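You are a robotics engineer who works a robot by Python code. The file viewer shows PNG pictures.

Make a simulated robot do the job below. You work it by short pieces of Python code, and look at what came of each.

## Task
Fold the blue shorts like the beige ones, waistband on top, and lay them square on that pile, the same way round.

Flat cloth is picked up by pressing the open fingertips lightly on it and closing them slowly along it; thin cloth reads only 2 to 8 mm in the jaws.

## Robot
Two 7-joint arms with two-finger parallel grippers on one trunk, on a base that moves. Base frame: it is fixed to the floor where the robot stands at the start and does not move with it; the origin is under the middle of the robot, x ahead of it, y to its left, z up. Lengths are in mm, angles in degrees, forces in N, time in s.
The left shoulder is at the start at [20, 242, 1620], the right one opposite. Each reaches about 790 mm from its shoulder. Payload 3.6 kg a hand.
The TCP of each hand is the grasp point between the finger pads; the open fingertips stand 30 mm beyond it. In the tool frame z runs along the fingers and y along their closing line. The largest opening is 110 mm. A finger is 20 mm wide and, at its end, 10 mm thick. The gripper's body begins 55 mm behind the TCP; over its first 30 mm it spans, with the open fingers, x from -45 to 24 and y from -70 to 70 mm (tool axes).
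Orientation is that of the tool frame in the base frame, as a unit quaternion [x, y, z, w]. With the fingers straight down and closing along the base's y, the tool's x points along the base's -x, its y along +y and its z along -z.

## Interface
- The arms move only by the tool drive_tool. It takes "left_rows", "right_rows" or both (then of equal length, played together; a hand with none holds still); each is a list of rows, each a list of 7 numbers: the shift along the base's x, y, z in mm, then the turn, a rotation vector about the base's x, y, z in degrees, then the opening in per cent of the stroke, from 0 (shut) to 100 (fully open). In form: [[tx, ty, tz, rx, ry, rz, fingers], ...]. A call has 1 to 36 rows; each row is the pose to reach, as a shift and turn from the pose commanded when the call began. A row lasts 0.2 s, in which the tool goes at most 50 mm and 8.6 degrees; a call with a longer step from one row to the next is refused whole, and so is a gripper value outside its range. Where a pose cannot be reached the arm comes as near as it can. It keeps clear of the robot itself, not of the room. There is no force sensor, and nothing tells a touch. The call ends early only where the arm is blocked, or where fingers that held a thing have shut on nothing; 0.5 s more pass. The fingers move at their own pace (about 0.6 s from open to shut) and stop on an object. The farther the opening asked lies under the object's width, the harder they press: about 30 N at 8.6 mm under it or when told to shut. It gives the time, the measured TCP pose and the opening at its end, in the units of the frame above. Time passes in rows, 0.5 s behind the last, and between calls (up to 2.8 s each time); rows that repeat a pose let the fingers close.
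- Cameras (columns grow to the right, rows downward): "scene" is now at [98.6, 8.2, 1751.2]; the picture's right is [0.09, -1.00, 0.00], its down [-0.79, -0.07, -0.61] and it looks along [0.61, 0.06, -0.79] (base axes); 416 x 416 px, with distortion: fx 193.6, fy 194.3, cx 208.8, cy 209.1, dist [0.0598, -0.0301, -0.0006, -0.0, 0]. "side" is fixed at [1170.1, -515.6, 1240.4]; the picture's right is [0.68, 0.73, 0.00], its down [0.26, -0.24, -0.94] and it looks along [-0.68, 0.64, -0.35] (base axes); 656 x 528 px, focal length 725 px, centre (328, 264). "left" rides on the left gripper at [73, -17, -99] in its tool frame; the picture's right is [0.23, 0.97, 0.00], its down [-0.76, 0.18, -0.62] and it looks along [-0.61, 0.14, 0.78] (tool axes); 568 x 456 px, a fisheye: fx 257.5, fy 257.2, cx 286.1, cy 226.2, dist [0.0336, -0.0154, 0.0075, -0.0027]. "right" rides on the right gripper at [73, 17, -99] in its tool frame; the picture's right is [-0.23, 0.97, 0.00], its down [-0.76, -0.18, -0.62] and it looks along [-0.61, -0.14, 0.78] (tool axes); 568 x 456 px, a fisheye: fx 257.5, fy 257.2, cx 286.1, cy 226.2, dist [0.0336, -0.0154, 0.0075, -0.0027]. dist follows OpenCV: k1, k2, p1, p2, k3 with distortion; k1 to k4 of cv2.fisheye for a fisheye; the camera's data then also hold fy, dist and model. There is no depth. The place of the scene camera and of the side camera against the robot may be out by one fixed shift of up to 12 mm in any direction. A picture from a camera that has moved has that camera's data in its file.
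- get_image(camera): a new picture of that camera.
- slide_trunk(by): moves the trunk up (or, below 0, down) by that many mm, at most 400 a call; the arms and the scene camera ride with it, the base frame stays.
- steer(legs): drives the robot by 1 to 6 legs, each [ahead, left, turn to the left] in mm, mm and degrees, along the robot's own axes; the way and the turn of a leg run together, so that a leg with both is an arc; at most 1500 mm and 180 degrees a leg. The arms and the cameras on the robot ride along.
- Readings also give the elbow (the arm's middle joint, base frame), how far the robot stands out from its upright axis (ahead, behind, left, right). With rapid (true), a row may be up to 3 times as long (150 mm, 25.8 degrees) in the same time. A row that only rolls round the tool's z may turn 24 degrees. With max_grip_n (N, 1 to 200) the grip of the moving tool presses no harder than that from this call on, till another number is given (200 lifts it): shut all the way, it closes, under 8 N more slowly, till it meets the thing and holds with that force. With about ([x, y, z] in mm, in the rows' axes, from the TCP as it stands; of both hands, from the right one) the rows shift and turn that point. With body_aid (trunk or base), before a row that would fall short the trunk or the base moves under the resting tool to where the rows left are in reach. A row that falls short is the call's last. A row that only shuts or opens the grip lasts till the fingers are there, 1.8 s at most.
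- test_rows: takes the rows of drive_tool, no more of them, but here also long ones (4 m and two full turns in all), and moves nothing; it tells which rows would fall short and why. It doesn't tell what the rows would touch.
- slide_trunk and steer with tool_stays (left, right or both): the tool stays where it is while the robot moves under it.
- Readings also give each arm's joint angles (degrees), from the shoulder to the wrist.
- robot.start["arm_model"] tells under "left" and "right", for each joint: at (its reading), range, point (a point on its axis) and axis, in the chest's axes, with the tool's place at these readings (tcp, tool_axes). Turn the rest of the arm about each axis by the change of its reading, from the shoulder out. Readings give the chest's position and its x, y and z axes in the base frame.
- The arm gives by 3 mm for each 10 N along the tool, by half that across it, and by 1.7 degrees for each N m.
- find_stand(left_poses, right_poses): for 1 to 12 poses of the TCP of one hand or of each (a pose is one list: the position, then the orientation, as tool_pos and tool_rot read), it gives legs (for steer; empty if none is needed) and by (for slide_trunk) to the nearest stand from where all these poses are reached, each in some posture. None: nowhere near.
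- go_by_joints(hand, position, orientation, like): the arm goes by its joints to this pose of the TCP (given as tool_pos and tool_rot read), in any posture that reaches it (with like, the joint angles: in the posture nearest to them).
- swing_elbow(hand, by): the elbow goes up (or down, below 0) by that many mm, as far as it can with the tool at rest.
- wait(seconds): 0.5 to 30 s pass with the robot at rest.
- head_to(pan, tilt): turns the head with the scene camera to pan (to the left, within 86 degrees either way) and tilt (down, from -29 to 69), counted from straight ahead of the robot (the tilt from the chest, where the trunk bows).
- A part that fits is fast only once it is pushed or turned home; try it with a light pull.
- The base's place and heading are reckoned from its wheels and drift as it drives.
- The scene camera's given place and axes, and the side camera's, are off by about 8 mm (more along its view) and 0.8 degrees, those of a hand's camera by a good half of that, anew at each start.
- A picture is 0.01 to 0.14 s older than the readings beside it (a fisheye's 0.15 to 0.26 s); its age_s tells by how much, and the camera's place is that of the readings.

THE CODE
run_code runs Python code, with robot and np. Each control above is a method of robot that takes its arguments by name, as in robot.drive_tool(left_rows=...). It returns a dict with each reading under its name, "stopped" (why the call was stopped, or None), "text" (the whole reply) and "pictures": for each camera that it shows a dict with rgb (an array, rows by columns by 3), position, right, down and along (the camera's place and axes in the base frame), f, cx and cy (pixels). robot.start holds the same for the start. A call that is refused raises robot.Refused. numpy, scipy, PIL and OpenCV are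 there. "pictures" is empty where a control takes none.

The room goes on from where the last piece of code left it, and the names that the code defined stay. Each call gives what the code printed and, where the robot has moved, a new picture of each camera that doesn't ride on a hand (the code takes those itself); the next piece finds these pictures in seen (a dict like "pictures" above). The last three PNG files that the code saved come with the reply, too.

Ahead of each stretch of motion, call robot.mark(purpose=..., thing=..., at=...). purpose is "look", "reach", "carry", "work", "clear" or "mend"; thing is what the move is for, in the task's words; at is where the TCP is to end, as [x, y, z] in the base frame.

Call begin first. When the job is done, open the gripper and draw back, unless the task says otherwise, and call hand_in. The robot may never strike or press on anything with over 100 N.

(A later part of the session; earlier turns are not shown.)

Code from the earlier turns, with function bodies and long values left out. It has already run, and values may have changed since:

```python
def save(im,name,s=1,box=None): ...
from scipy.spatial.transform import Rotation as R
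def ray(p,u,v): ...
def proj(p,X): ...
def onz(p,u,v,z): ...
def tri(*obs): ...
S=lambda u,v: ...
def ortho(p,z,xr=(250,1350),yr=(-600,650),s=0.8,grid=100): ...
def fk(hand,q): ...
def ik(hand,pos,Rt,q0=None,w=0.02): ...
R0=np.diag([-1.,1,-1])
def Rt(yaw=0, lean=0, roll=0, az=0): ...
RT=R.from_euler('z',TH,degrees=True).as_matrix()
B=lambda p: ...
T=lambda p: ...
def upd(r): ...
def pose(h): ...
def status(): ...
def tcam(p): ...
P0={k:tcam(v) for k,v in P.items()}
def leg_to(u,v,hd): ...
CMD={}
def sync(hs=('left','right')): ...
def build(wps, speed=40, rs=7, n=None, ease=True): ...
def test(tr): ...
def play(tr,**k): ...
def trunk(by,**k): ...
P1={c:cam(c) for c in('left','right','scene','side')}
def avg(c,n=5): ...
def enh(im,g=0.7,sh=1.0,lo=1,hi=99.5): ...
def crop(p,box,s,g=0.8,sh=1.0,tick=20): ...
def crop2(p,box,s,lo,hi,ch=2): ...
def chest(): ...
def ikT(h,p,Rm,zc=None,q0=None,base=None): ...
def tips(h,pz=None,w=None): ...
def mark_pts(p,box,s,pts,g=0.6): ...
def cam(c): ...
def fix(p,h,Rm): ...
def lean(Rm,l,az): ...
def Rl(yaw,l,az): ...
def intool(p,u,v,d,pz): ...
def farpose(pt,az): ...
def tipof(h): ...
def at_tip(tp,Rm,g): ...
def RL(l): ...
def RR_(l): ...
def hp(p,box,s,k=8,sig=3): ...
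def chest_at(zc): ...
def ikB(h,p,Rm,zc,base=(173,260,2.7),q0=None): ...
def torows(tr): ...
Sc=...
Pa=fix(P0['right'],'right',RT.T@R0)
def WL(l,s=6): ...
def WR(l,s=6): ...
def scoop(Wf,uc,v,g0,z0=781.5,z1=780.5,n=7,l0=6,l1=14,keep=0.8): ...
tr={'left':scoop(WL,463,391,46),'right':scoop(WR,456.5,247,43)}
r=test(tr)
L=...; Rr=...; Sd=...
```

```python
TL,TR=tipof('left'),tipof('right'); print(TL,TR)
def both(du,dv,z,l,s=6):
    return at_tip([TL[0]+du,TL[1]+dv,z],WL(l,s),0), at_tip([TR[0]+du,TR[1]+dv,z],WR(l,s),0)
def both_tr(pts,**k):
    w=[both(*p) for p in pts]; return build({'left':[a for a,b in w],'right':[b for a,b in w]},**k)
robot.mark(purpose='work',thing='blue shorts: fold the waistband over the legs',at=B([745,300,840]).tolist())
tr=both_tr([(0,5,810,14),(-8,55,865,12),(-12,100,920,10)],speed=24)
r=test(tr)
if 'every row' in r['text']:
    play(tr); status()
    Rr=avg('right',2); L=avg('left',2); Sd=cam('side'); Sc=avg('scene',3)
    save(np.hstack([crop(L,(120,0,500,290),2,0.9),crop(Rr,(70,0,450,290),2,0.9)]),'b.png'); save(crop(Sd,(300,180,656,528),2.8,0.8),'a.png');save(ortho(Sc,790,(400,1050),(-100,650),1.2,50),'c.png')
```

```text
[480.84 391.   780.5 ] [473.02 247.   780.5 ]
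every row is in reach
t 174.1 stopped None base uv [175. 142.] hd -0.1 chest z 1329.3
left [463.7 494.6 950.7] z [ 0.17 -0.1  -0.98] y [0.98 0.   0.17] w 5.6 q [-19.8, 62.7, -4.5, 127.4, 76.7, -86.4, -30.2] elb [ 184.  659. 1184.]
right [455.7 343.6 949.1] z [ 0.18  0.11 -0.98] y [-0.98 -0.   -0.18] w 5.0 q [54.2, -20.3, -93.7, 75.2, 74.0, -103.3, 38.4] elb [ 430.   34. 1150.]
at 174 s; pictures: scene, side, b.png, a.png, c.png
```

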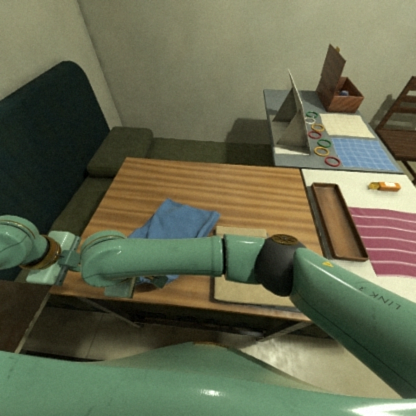

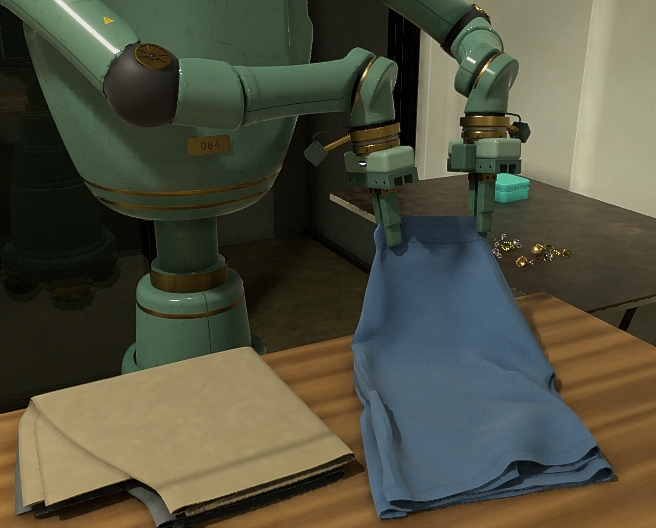

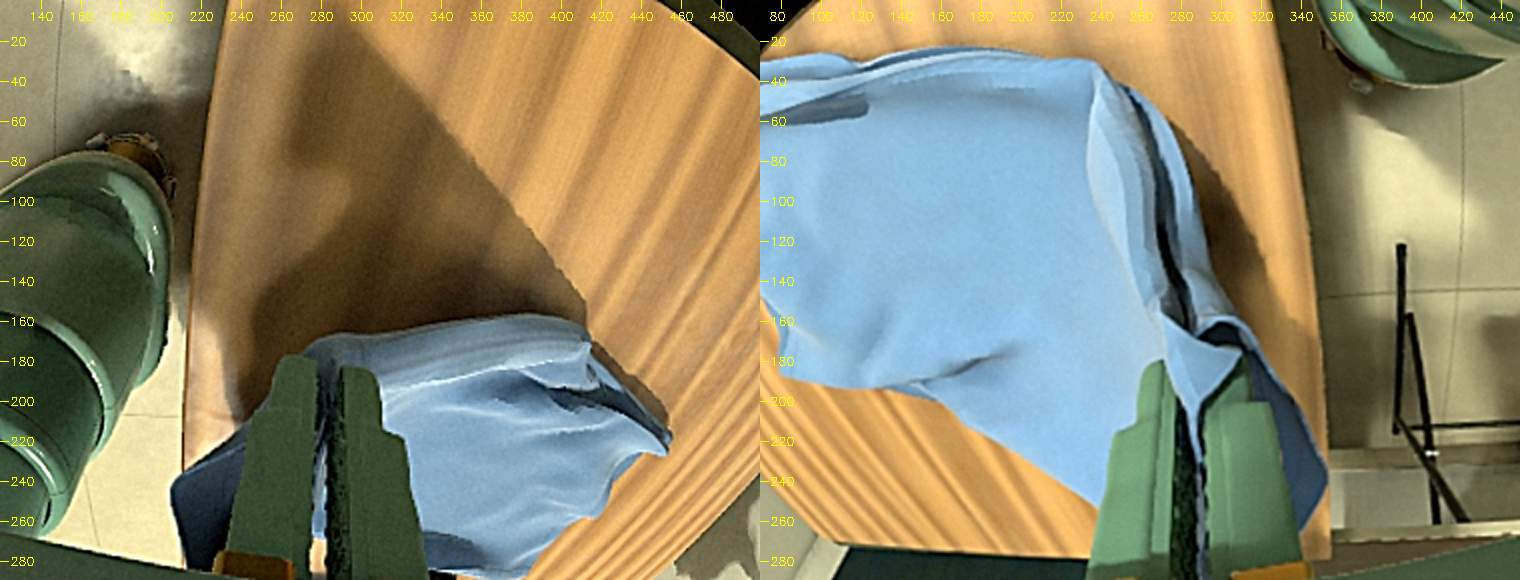

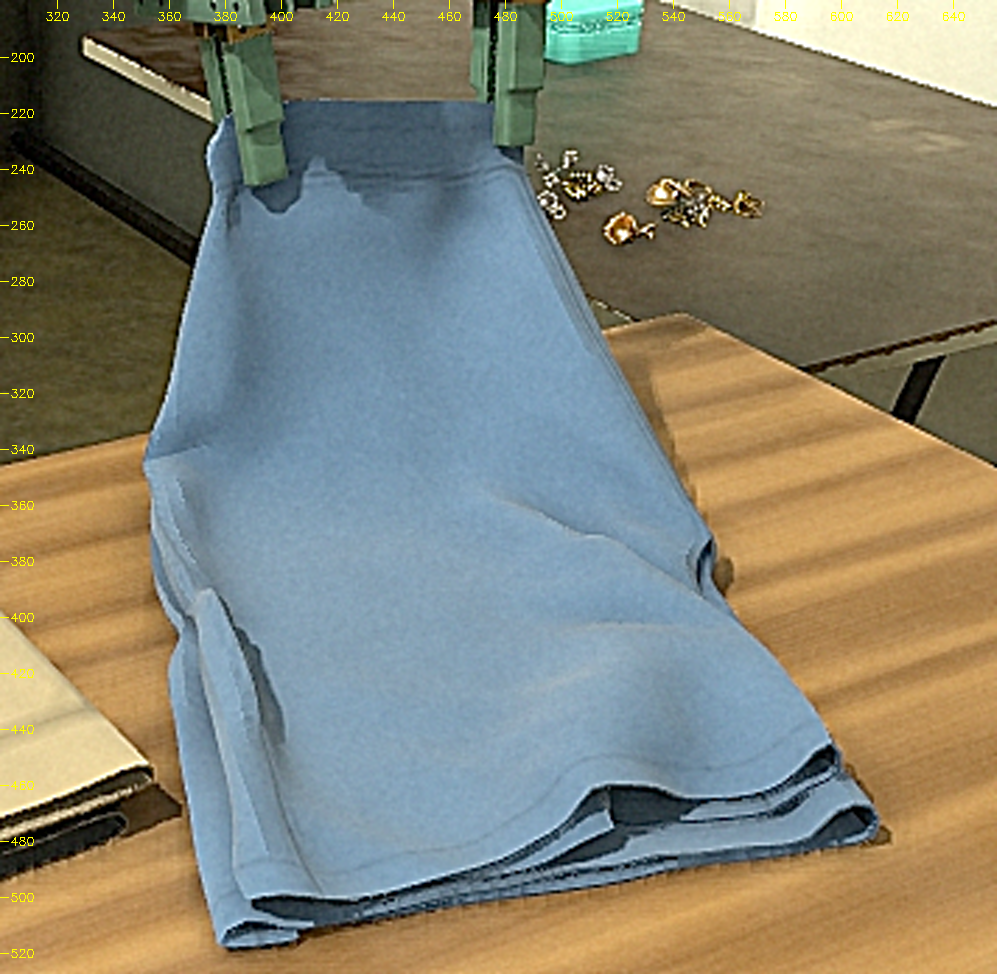

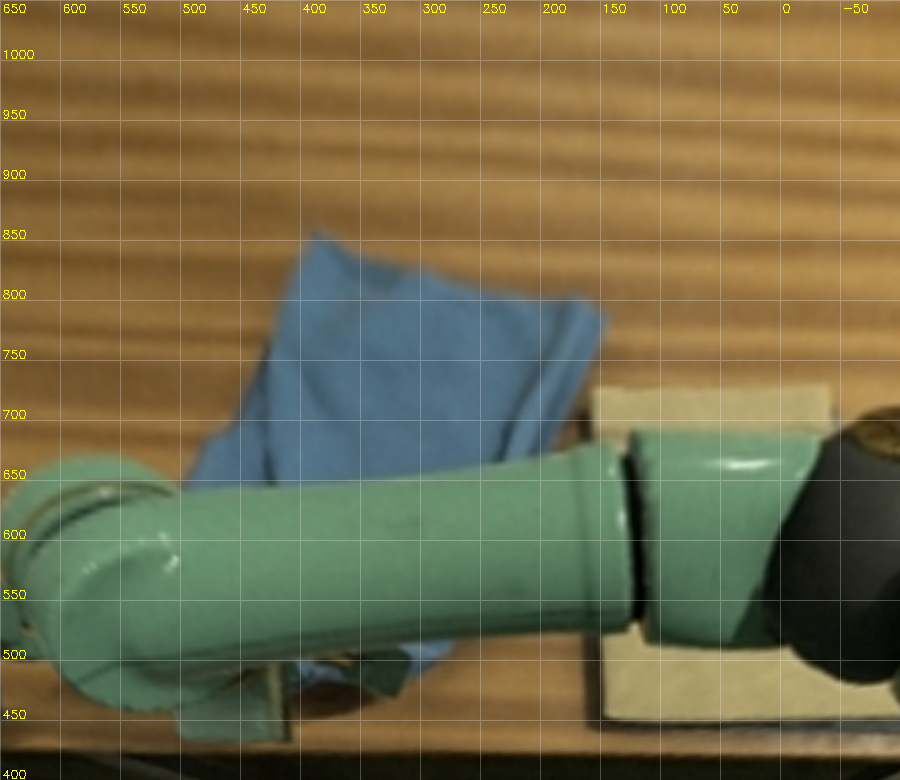

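```python
print('loose',tri((L,205,245),(Rr,352,237)))
print('hem outer bottom',onz(Sd,379,517-7,780),'inner bottom',onz(Sd,612,478-7,782),'top outer',onz(Sd,390,502-7,795),'top inner',onz(Sd,598,448-7,805))
print('crotch',onz(Sd,553,385-7,795))
Rr=avg('right',6); L=avg('left',6)
save(crop(Rr,(230,100,380,300),5.5,0.6,tick=10),'a.png'); save(crop(L,(180,130,340,300),6,0.6,tick=10),'b.png')
save(crop(avg('scene',6),(90,250,220,310),9,0.6,tick=10),'c.png')
```

```text
loose (array([426. , 413.7, 897.7]), [2.5, 2.5])
hem outer bottom [785.80729763 135.6198119  780.        ] inner bottom [841.89561634 377.87013835 782.        ] top outer [787.75776724 146.06666545 795.        ] top inner [819.99457193 376.84378239 805.        ]
crotch [685.63254328 440.77609914 795.        ]
at 174 s; pictures: a.png, b.png, c.png
```

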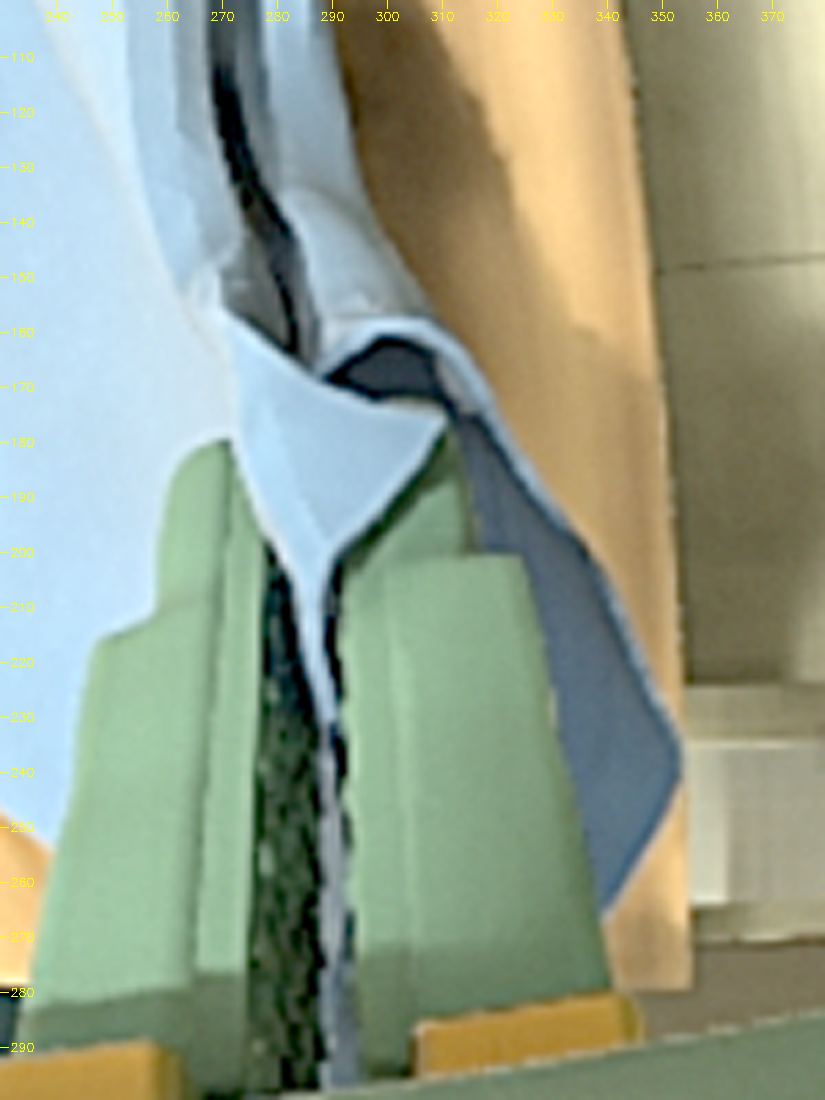

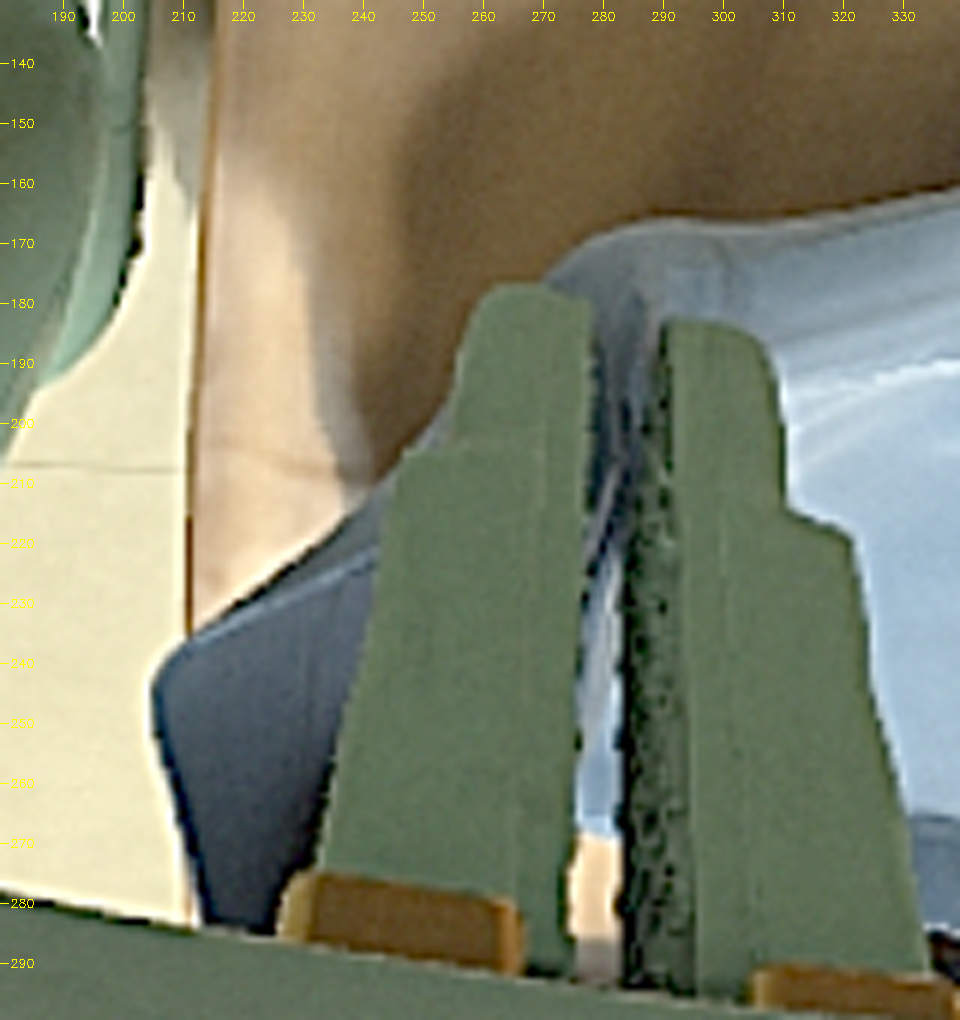

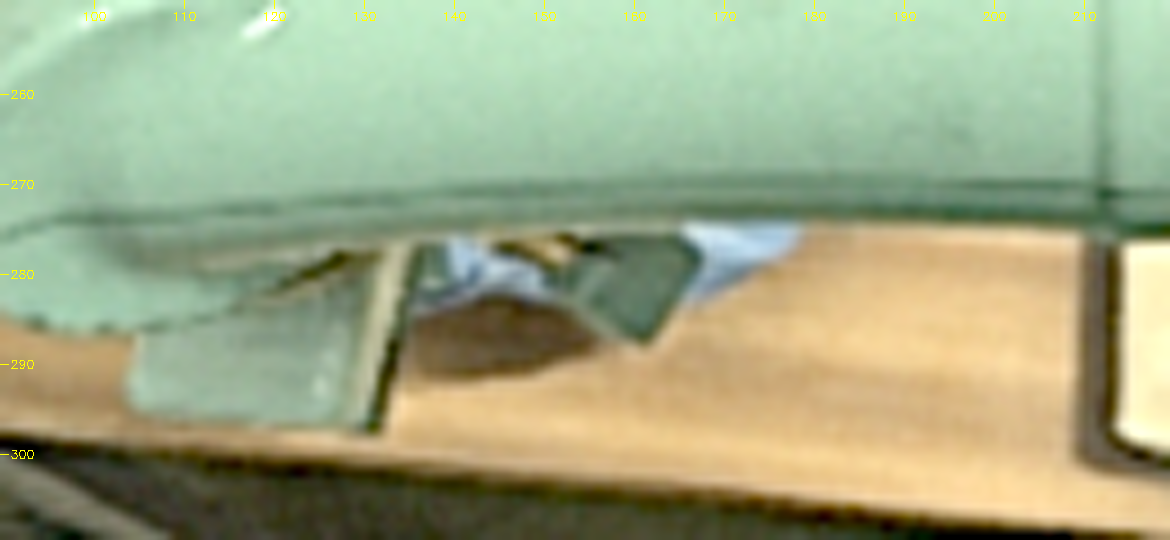

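```python
TC=(TL+TR)/2; HW=(TL-TR)/2; HW[2]=0
def both2(u,v,z,rot,l,sl=6,sr=6):
    Rz=R.from_euler('z',rot,degrees=True).as_matrix(); c=np.array([u,v,z],float)
    return at_tip(c+Rz@HW,Rz@WL(l,sl),0), at_tip(c-Rz@HW,Rz@WR(l,sr),0)
def both_tr2(pts,**k):
    w=[both2(*p) for p in pts]; return build({'left':[a for a,b in w],'right':[b for a,b in w]},**k)
print(TC,(tipof('left')+tipof('right'))/2)
tr=both_tr2([(465,424,975,-5,8,6,9),(468,425,1025,-10,6,6,12)],speed=22)
r=test(tr)
if 'every row' in r['text']:
    play(tr); status()
    Rr=avg('right',2); L=avg('left',2); Sd=cam('side'); Sc=avg('scene',3)
    save(np.hstack([crop(L,(120,0,500,290),2,0.9),crop(Rr,(70,0,450,290),2,0.9)]),'b.png'); save(crop(Sd,(300,110,656,500),2.8,0.8),'a.png');save(ortho(Sc,790,(400,1050),(-100,650),1.2,50),'c.png')
```

```text
[476.93 319.   780.5 ] [464.93 419.   920.  ]
every row is in reach
t 175.9 stopped None base uv [175. 142.] hd -0.1 chest z 1329.1
left [ 481.7  499.3 1055.2] z [ 0.08 -0.13 -0.99] y [ 0.98 -0.18  0.1 ] w 5.6 q [-9.2, 80.5, -1.4, 131.3, 104.2, -93.0, -32.0] elb [ 231.  689. 1271.]
right [ 447.7  349.7 1054.1] z [ 0.13  0.18 -0.97] y [-0.98  0.17 -0.1 ] w 5.0 q [62.4, -20.1, -84.5, 87.2, 88.9, -116.3, 58.7] elb [ 457.   33. 1187.]
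at 176 s; pictures: scene, side, b.png, a.png, c.png
```

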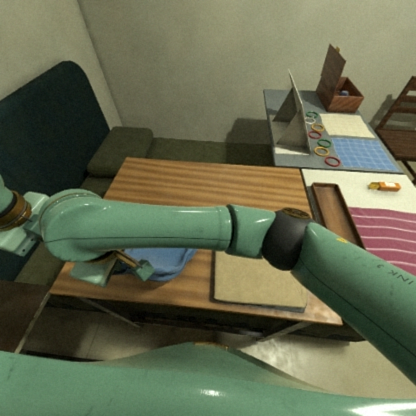

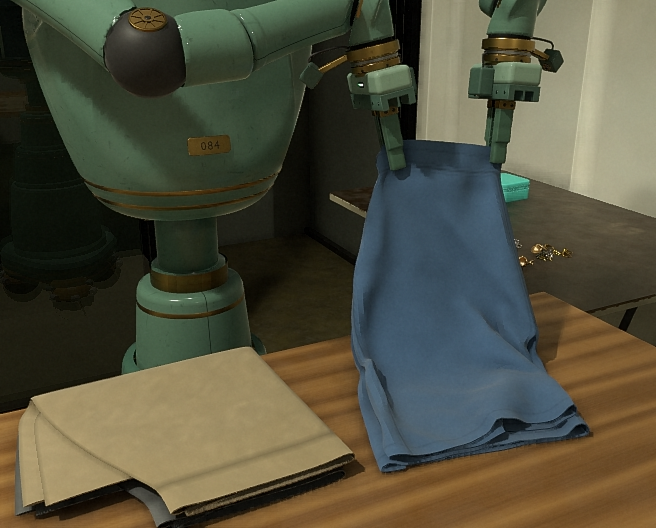

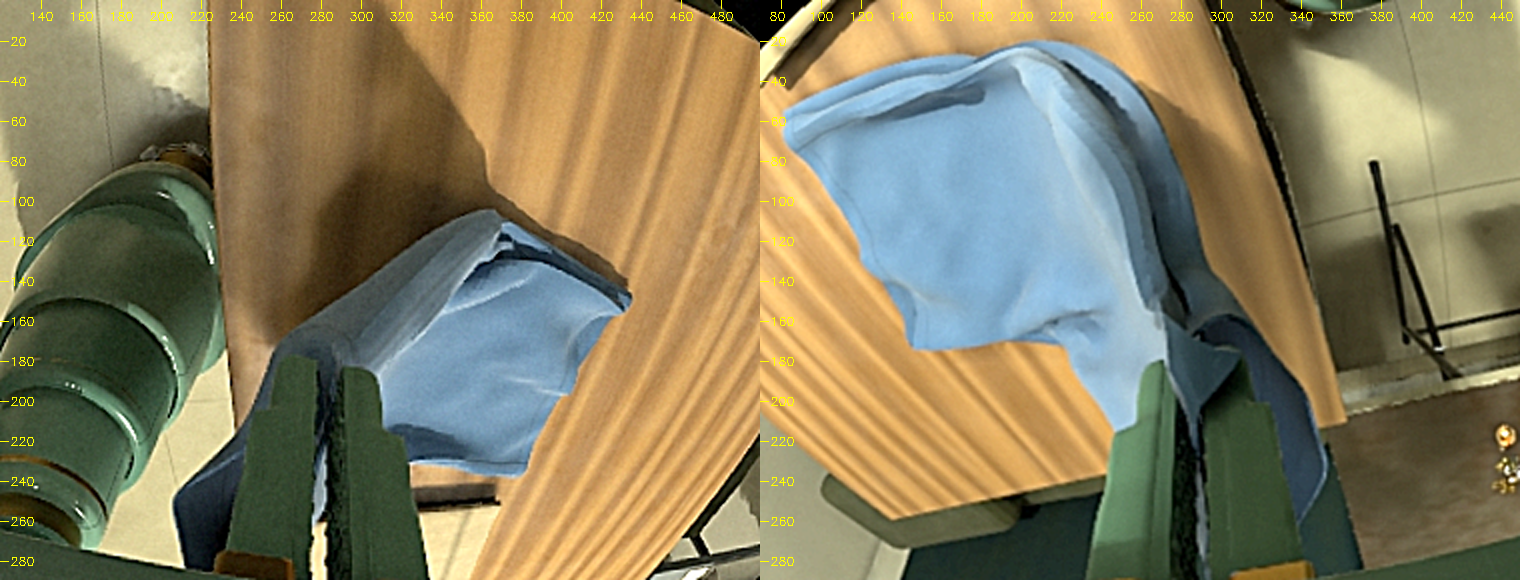

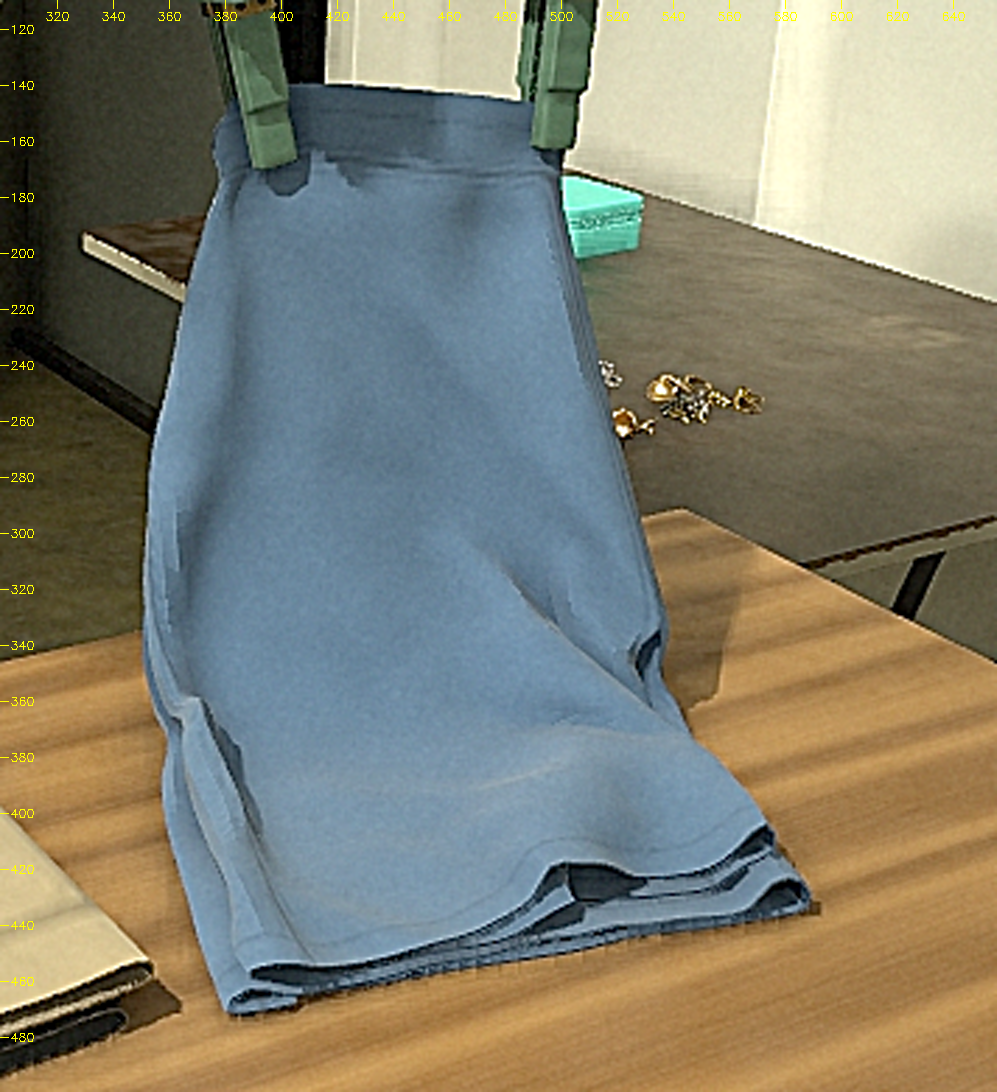

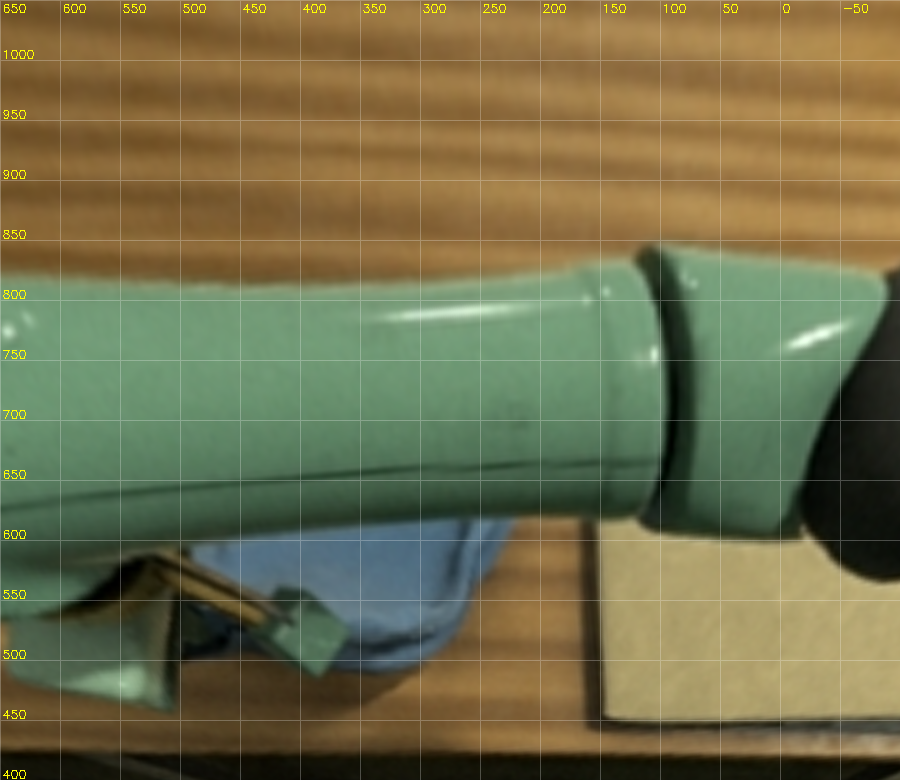

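```python
print('side: outer',onz(Sd,381,471-7,779),'inner',onz(Sd,589,434-7,782))
print('right cam: outer',onz(Rr,82,57,782),'inner',onz(Rr,146,174,795))
print('left cam: inner',onz(L,435,146,782),'outer',onz(L,384,235,795))
print('tri outer',tri((Sd,390,457-7),(Rr,83,71),(L,384,236)),'tri inner',tri((Sd,589,432-7),(L,435,147)),tri((Sd,574,405-7),(L,431,156),(Rr,146,174)))
print('crotch',tri((Sd,535,337-7),(L,368,108)))
save(np.hstack([ortho(L,785,(450,850),(120,520),1.8,50),ortho(Rr,785,(450,850),(120,520),1.8,50)]),'a.png')
```

```text
side: outer [723.36616676 174.26372851 779.        ] inner [771.60653184 416.56839847 782.        ]
right cam: outer [733.31198962 170.41378761 782.        ] inner [778.48694407 411.32752563 795.        ]
left cam: inner [779.37959374 417.4937957  782.        ] outer [739.05509335 195.7182046  795.        ]
tri outer (array([734.7, 188.9, 796.6]), [9.7, 3.6, 6.6]) tri inner (array([774.5, 416.2, 786.5]), [2.3, 2.3]) (array([756.4, 406.6, 811.8]), [2.5, 4.6, 4.0])
crotch (array([611.6, 479.7, 819.8]), [4.2, 4.2])
at 176 s; pictures: a.png
```

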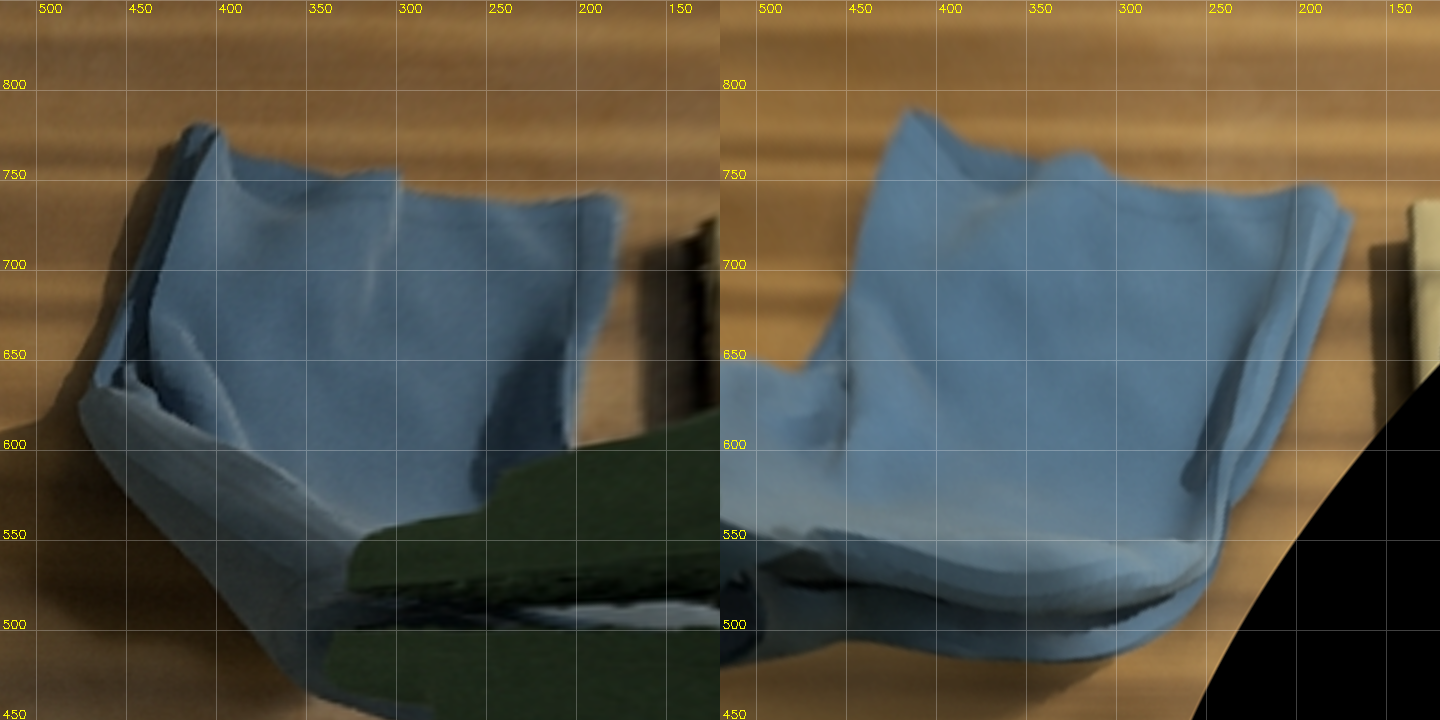

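```python
print('orig inner hem',onz(Sd,641,513-7,782))
lg=leg_to(174,245,0); print(lg)
r=upd(robot.steer(legs=[lg],tool_stays='both')); print(r['stopped']); sync(); status()
if not r['stopped']:
    tr=both_tr2([(580,413,1015,-9.5,5,6,12),(685,396,972,-9.5,6,6,12)],speed=28)
    r=test(tr)
    if 'every row' in r['text']:
        play(tr); trunk(-150,tool_stays='both'); status()
        Rr=avg('right',2); L=avg('left',2); Sd=cam('side'); Sc=avg('scene',3)
        save(np.hstack([crop(L,(120,0,500,290),2,0.9),crop(Rr,(70,0,450,290),2,0.9)]),'b.png'); save(crop(Sd,(300,150,656,500),2.8,0.8),'a.png');save(ortho(Sc,790,(400,1050),(-100,650),1.2,50),'c.png')
```

```text
orig inner hem [893.73504748 360.9630227  782.        ]
[-1.28435627949839, 103.38200447561302, 0.10000000000000142]
None
t 179.3 stopped None base uv [175. 245.] hd 0.2 chest z 1328.1
left [ 482.   497.6 1055.7] z [ 0.08 -0.12 -0.99] y [ 0.98 -0.17  0.1 ] w 5.6 q [25.3, 60.7, -33.2, 138.0, 105.7, -118.5, -1.8] elb [ 297.  748. 1182.]
right [ 448.8  347.5 1054. ] z [ 0.13  0.18 -0.97] y [-0.98  0.17 -0.1 ] w 5.0 q [64.0, -1.2, -85.3, 111.4, 94.1, -119.3, 65.7] elb [ 486.   36. 1179.]
every row is in reach
t 185.1 stopped None base uv [175. 245.] hd 0.2 chest z 1180.4
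left [ 697.8  469.6 1001.7] z [ 0.08 -0.12 -0.99] y [ 0.98 -0.16  0.1 ] w 5.6 q [69.5, 38.6, -45.5, 99.0, 124.1, -139.3, 0.7] elb [ 482.  662. 1070.]
right [ 664.8  320.3 1001.8] z [ 0.13  0.19 -0.97] y [-0.98  0.17 -0.1 ] w 5.0 q [81.4, 0.6, -66.4, 84.8, 105.9, -121.5, 36.3] elb [ 550.   24. 1096.]
at 185 s; pictures: scene, side, b.png, a.png, c.png
```

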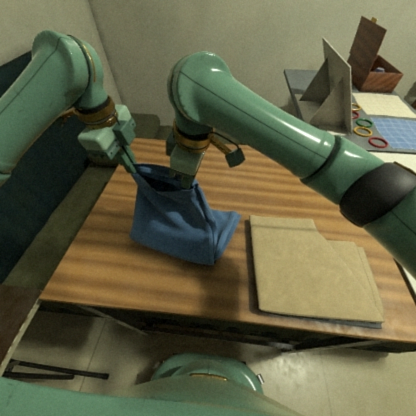

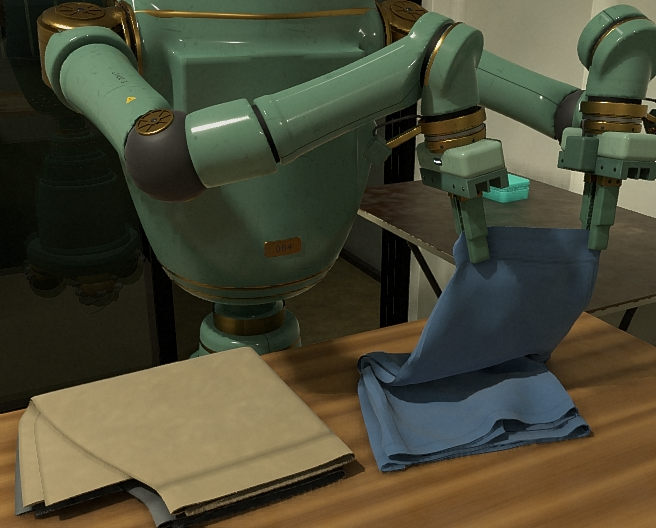

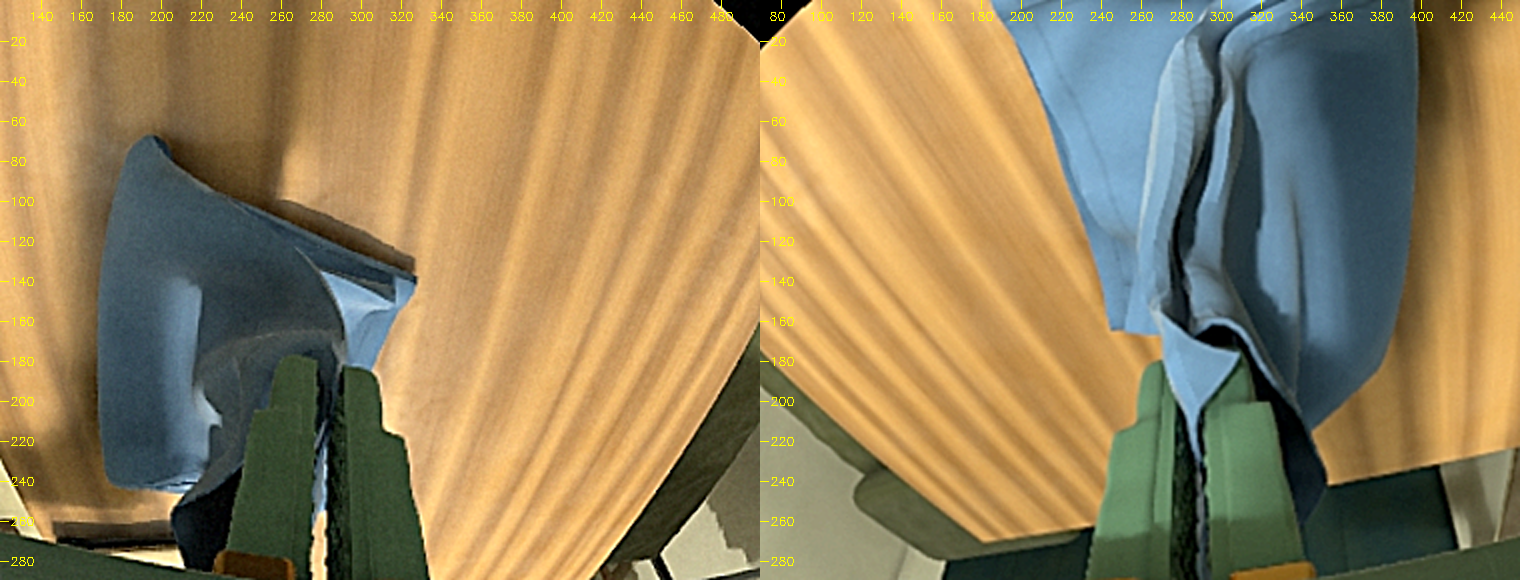

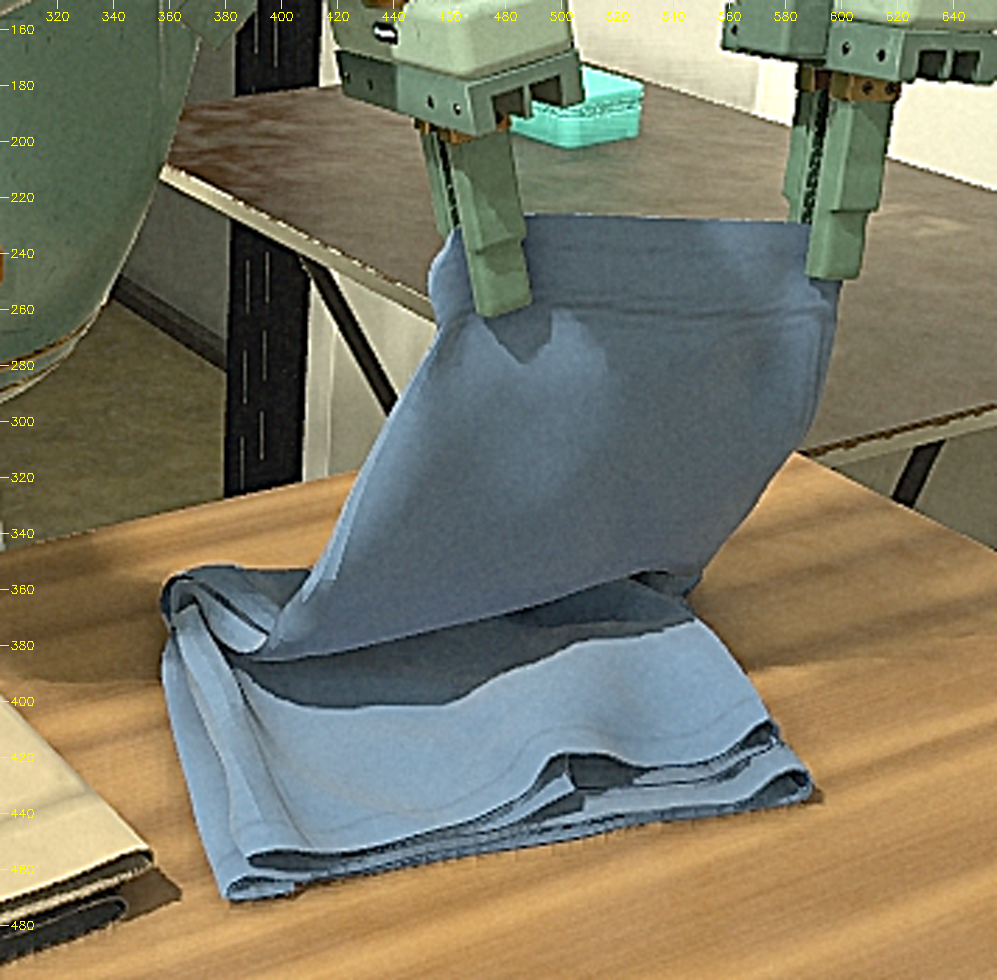

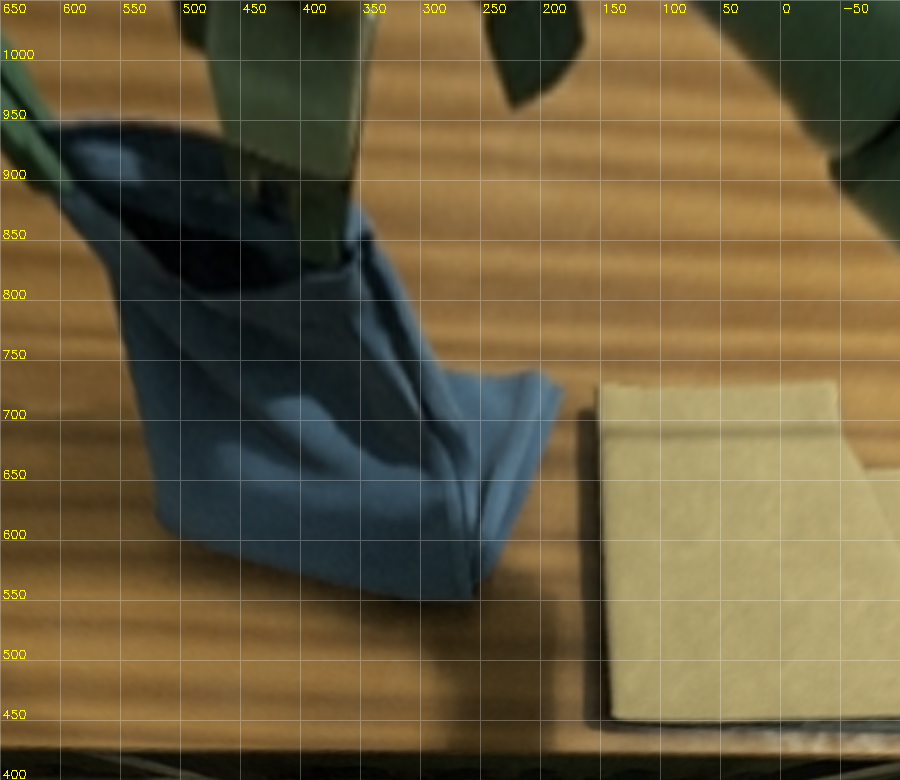

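```python
tr=both_tr2([(745,386,895,-10,4,6,12),(785,379,835,-10,2,6,12),(796,377,806,-10,2,6,12)],speed=26)
r=test(tr)
if 'every row' in r['text']:
    play(tr); status()
    Rr=avg('right',2); L=avg('left',2); Sd=cam('side'); Sc=avg('scene',4)
    save(np.hstack([crop(L,(60,0,500,290),1.8,0.9),crop(Rr,(70,0,510,290),1.8,0.9)]),'b.png'); save(crop(Sd,(330,300,656,528),3.2,0.8),'a.png');save(ortho(Sc,797,(480,950),(100,600),2.2,50),'c.png')
```

```text
every row is in reach
t 187.7 stopped None base uv [175. 245.] hd 0.2 chest z 1178.8
left [811.1 450.7 835.6] z [ 0.02 -0.11 -0.99] y [ 0.98 -0.18  0.04] w 5.6 q [67.2, 12.1, -38.0, 44.2, 78.7, -109.4, -49.4] elb [ 523.  532. 1033.]
right [778.2 301.2 834.8] z [ 0.07  0.2  -0.98] y [-0.98  0.17 -0.04] w 5.0 q [75.5, -15.2, -61.1, 25.9, 81.4, -87.1, -18.7] elb [ 525.  107. 1072.]
at 193 s; pictures: scene, side, b.png, a.png, c.png
```

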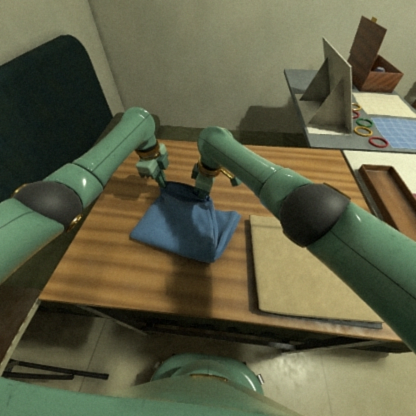

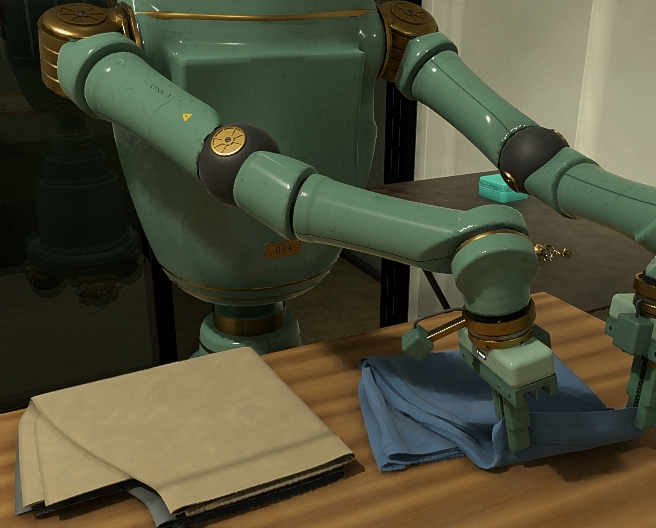

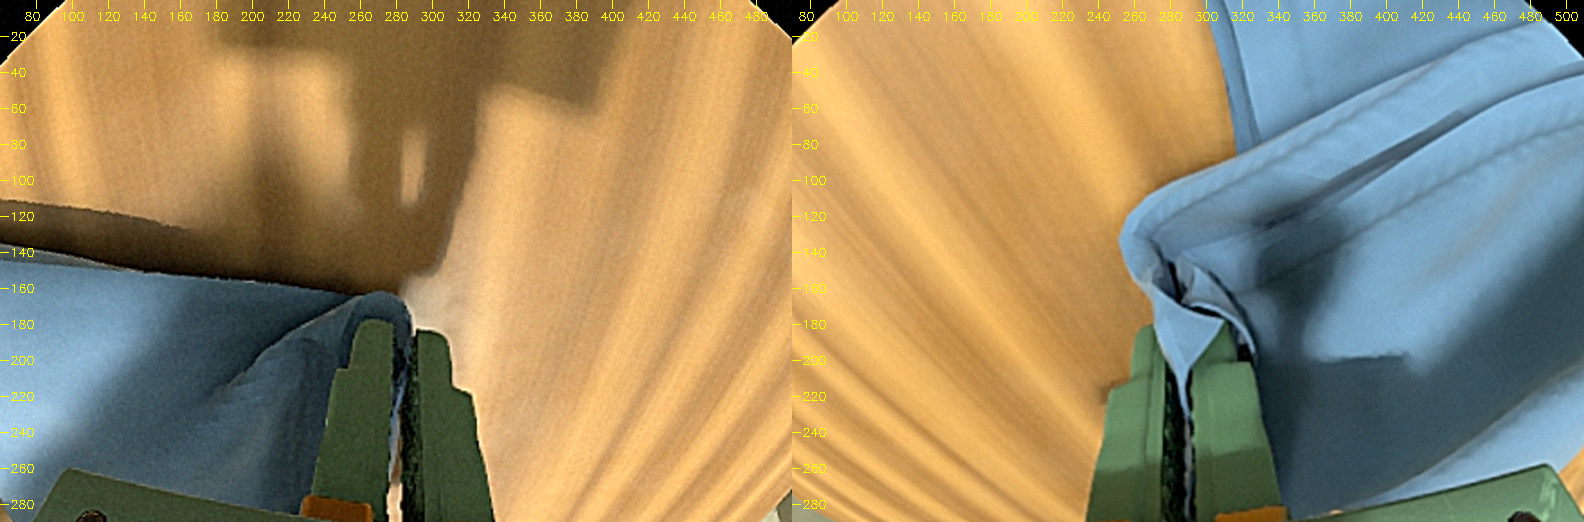

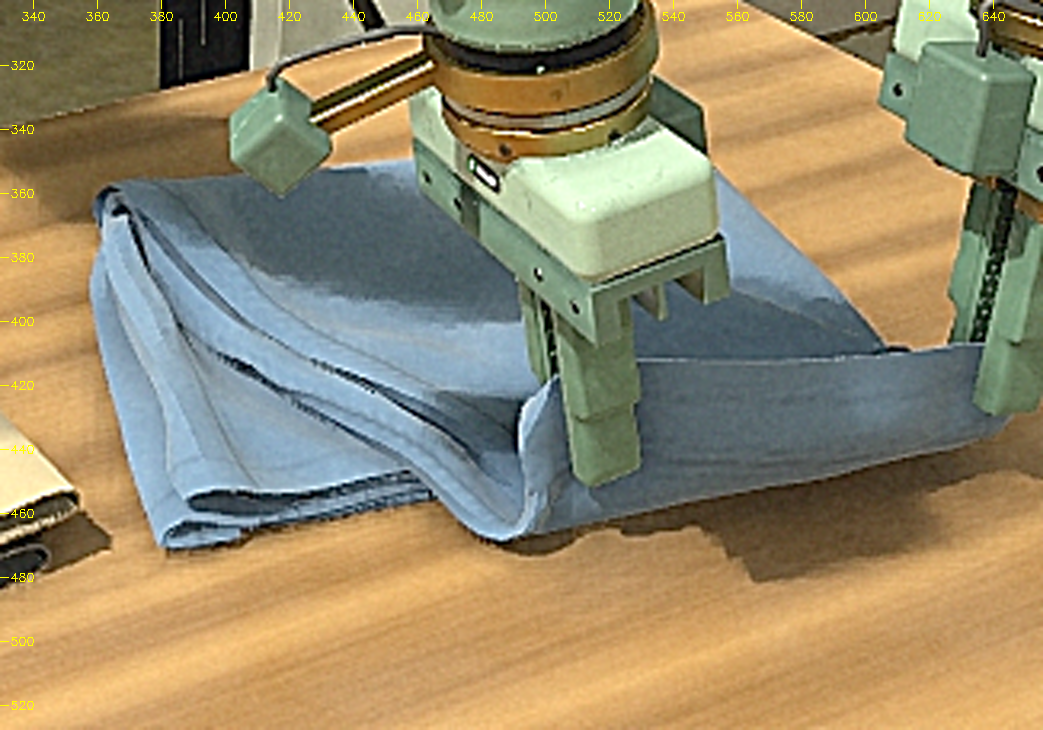

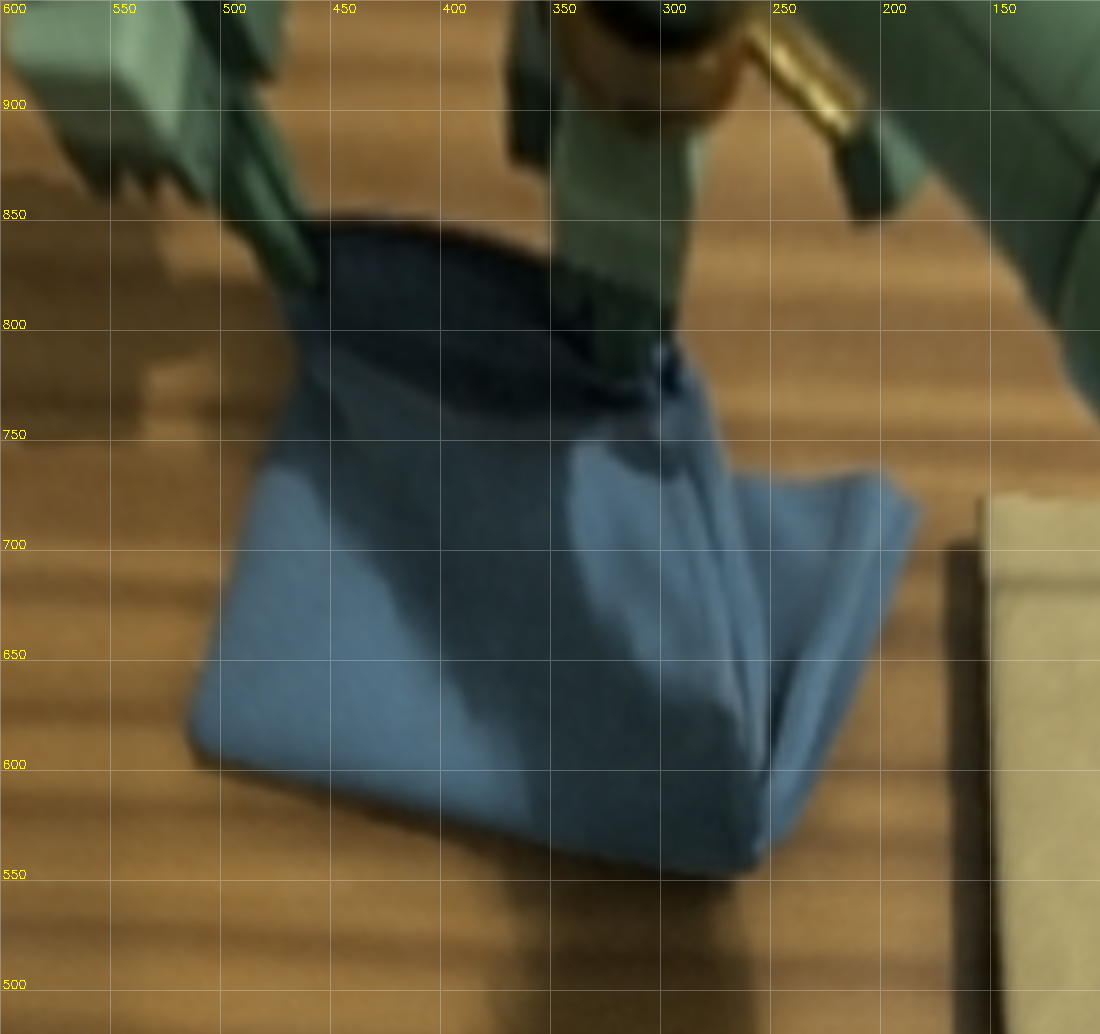

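```python
def withg(tr,g): 
    return {h:[(p,Rm,(g(i,len(l)) if callable(g) else g)) for i,(p,Rm,_) in enumerate(l)] for h,l in tr.items()}
robot.mark(purpose='clear',thing='waistband of the blue shorts',at=B([790,300,900]).tolist())
a,b=both2(798,377,802,-10,3,6,12)
tr={'left':[(a[0],a[1],15),(a[0],a[1],30)],'right':[(b[0],b[1],15),(b[0],b[1],30)]}
play(tr)
robot.mark(purpose='reach',thing='cross fold of the blue shorts',at=B([600,260,930]).tolist())
w=[both2(812,375,822,-10,9,6,12),both2(815,375,865,-10,12,6,12)]
RLc=R.from_euler('z',-11,degrees=True).as_matrix()@WL(8,12); RRc=R.from_euler('z',-11,degrees=True).as_matrix()@WR(8,14)
tr=build({'left':[(w[0][0][0],w[0][0][1],35),(w[1][0][0],w[1][0][1],45),at_tip([740,500,890],RLc,60),at_tip([635,545,885],RLc,70)],
          'right':[(w[0][1][0],w[0][1][1],35),(w[1][1][0],w[1][1][1],45),at_tip([700,260,890],RRc,60),at_tip([580,215,885],RRc,70)]},speed=34)
r=test(tr)
if 'every row' in r['text']:
    play(tr); status()
    Rr=avg('right',3); L=avg('left',3); Sd=cam('side'); Sc=avg('scene',4)
    save(np.hstack([crop(L,(100,0,560,300),1.7,0.9),crop(Rr,(20,0,480,300),1.7,0.9)]),'b.png'); save(crop(Sd,(330,300,656,528),3.2,0.8),'a.png');save(ortho(Sc,797,(480,950),(100,600),2.2,50),'c.png')
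```

```text
every row is in reach
t 197.0 stopped None base uv [175. 245.] hd 0.2 chest z 1178.0
left [632.5 552.1 914.5] z [ 0.1  -0.23 -0.97] y [ 0.97 -0.19  0.14] w 77.5 q [37.9, 52.5, -23.9, 110.9, 111.5, -120.9, -25.8] elb [ 369.  724. 1014.]
right [575.3 208.  913. ] z [ 0.18  0.21 -0.96] y [-0.97  0.19 -0.14] w 75.9 q [65.4, 25.5, -70.9, 121.5, 94.0, -116.1, 44.0] elb [ 499. -109. 1021.]
at 197 s; pictures: scene, side, b.png, a.png, c.png
```

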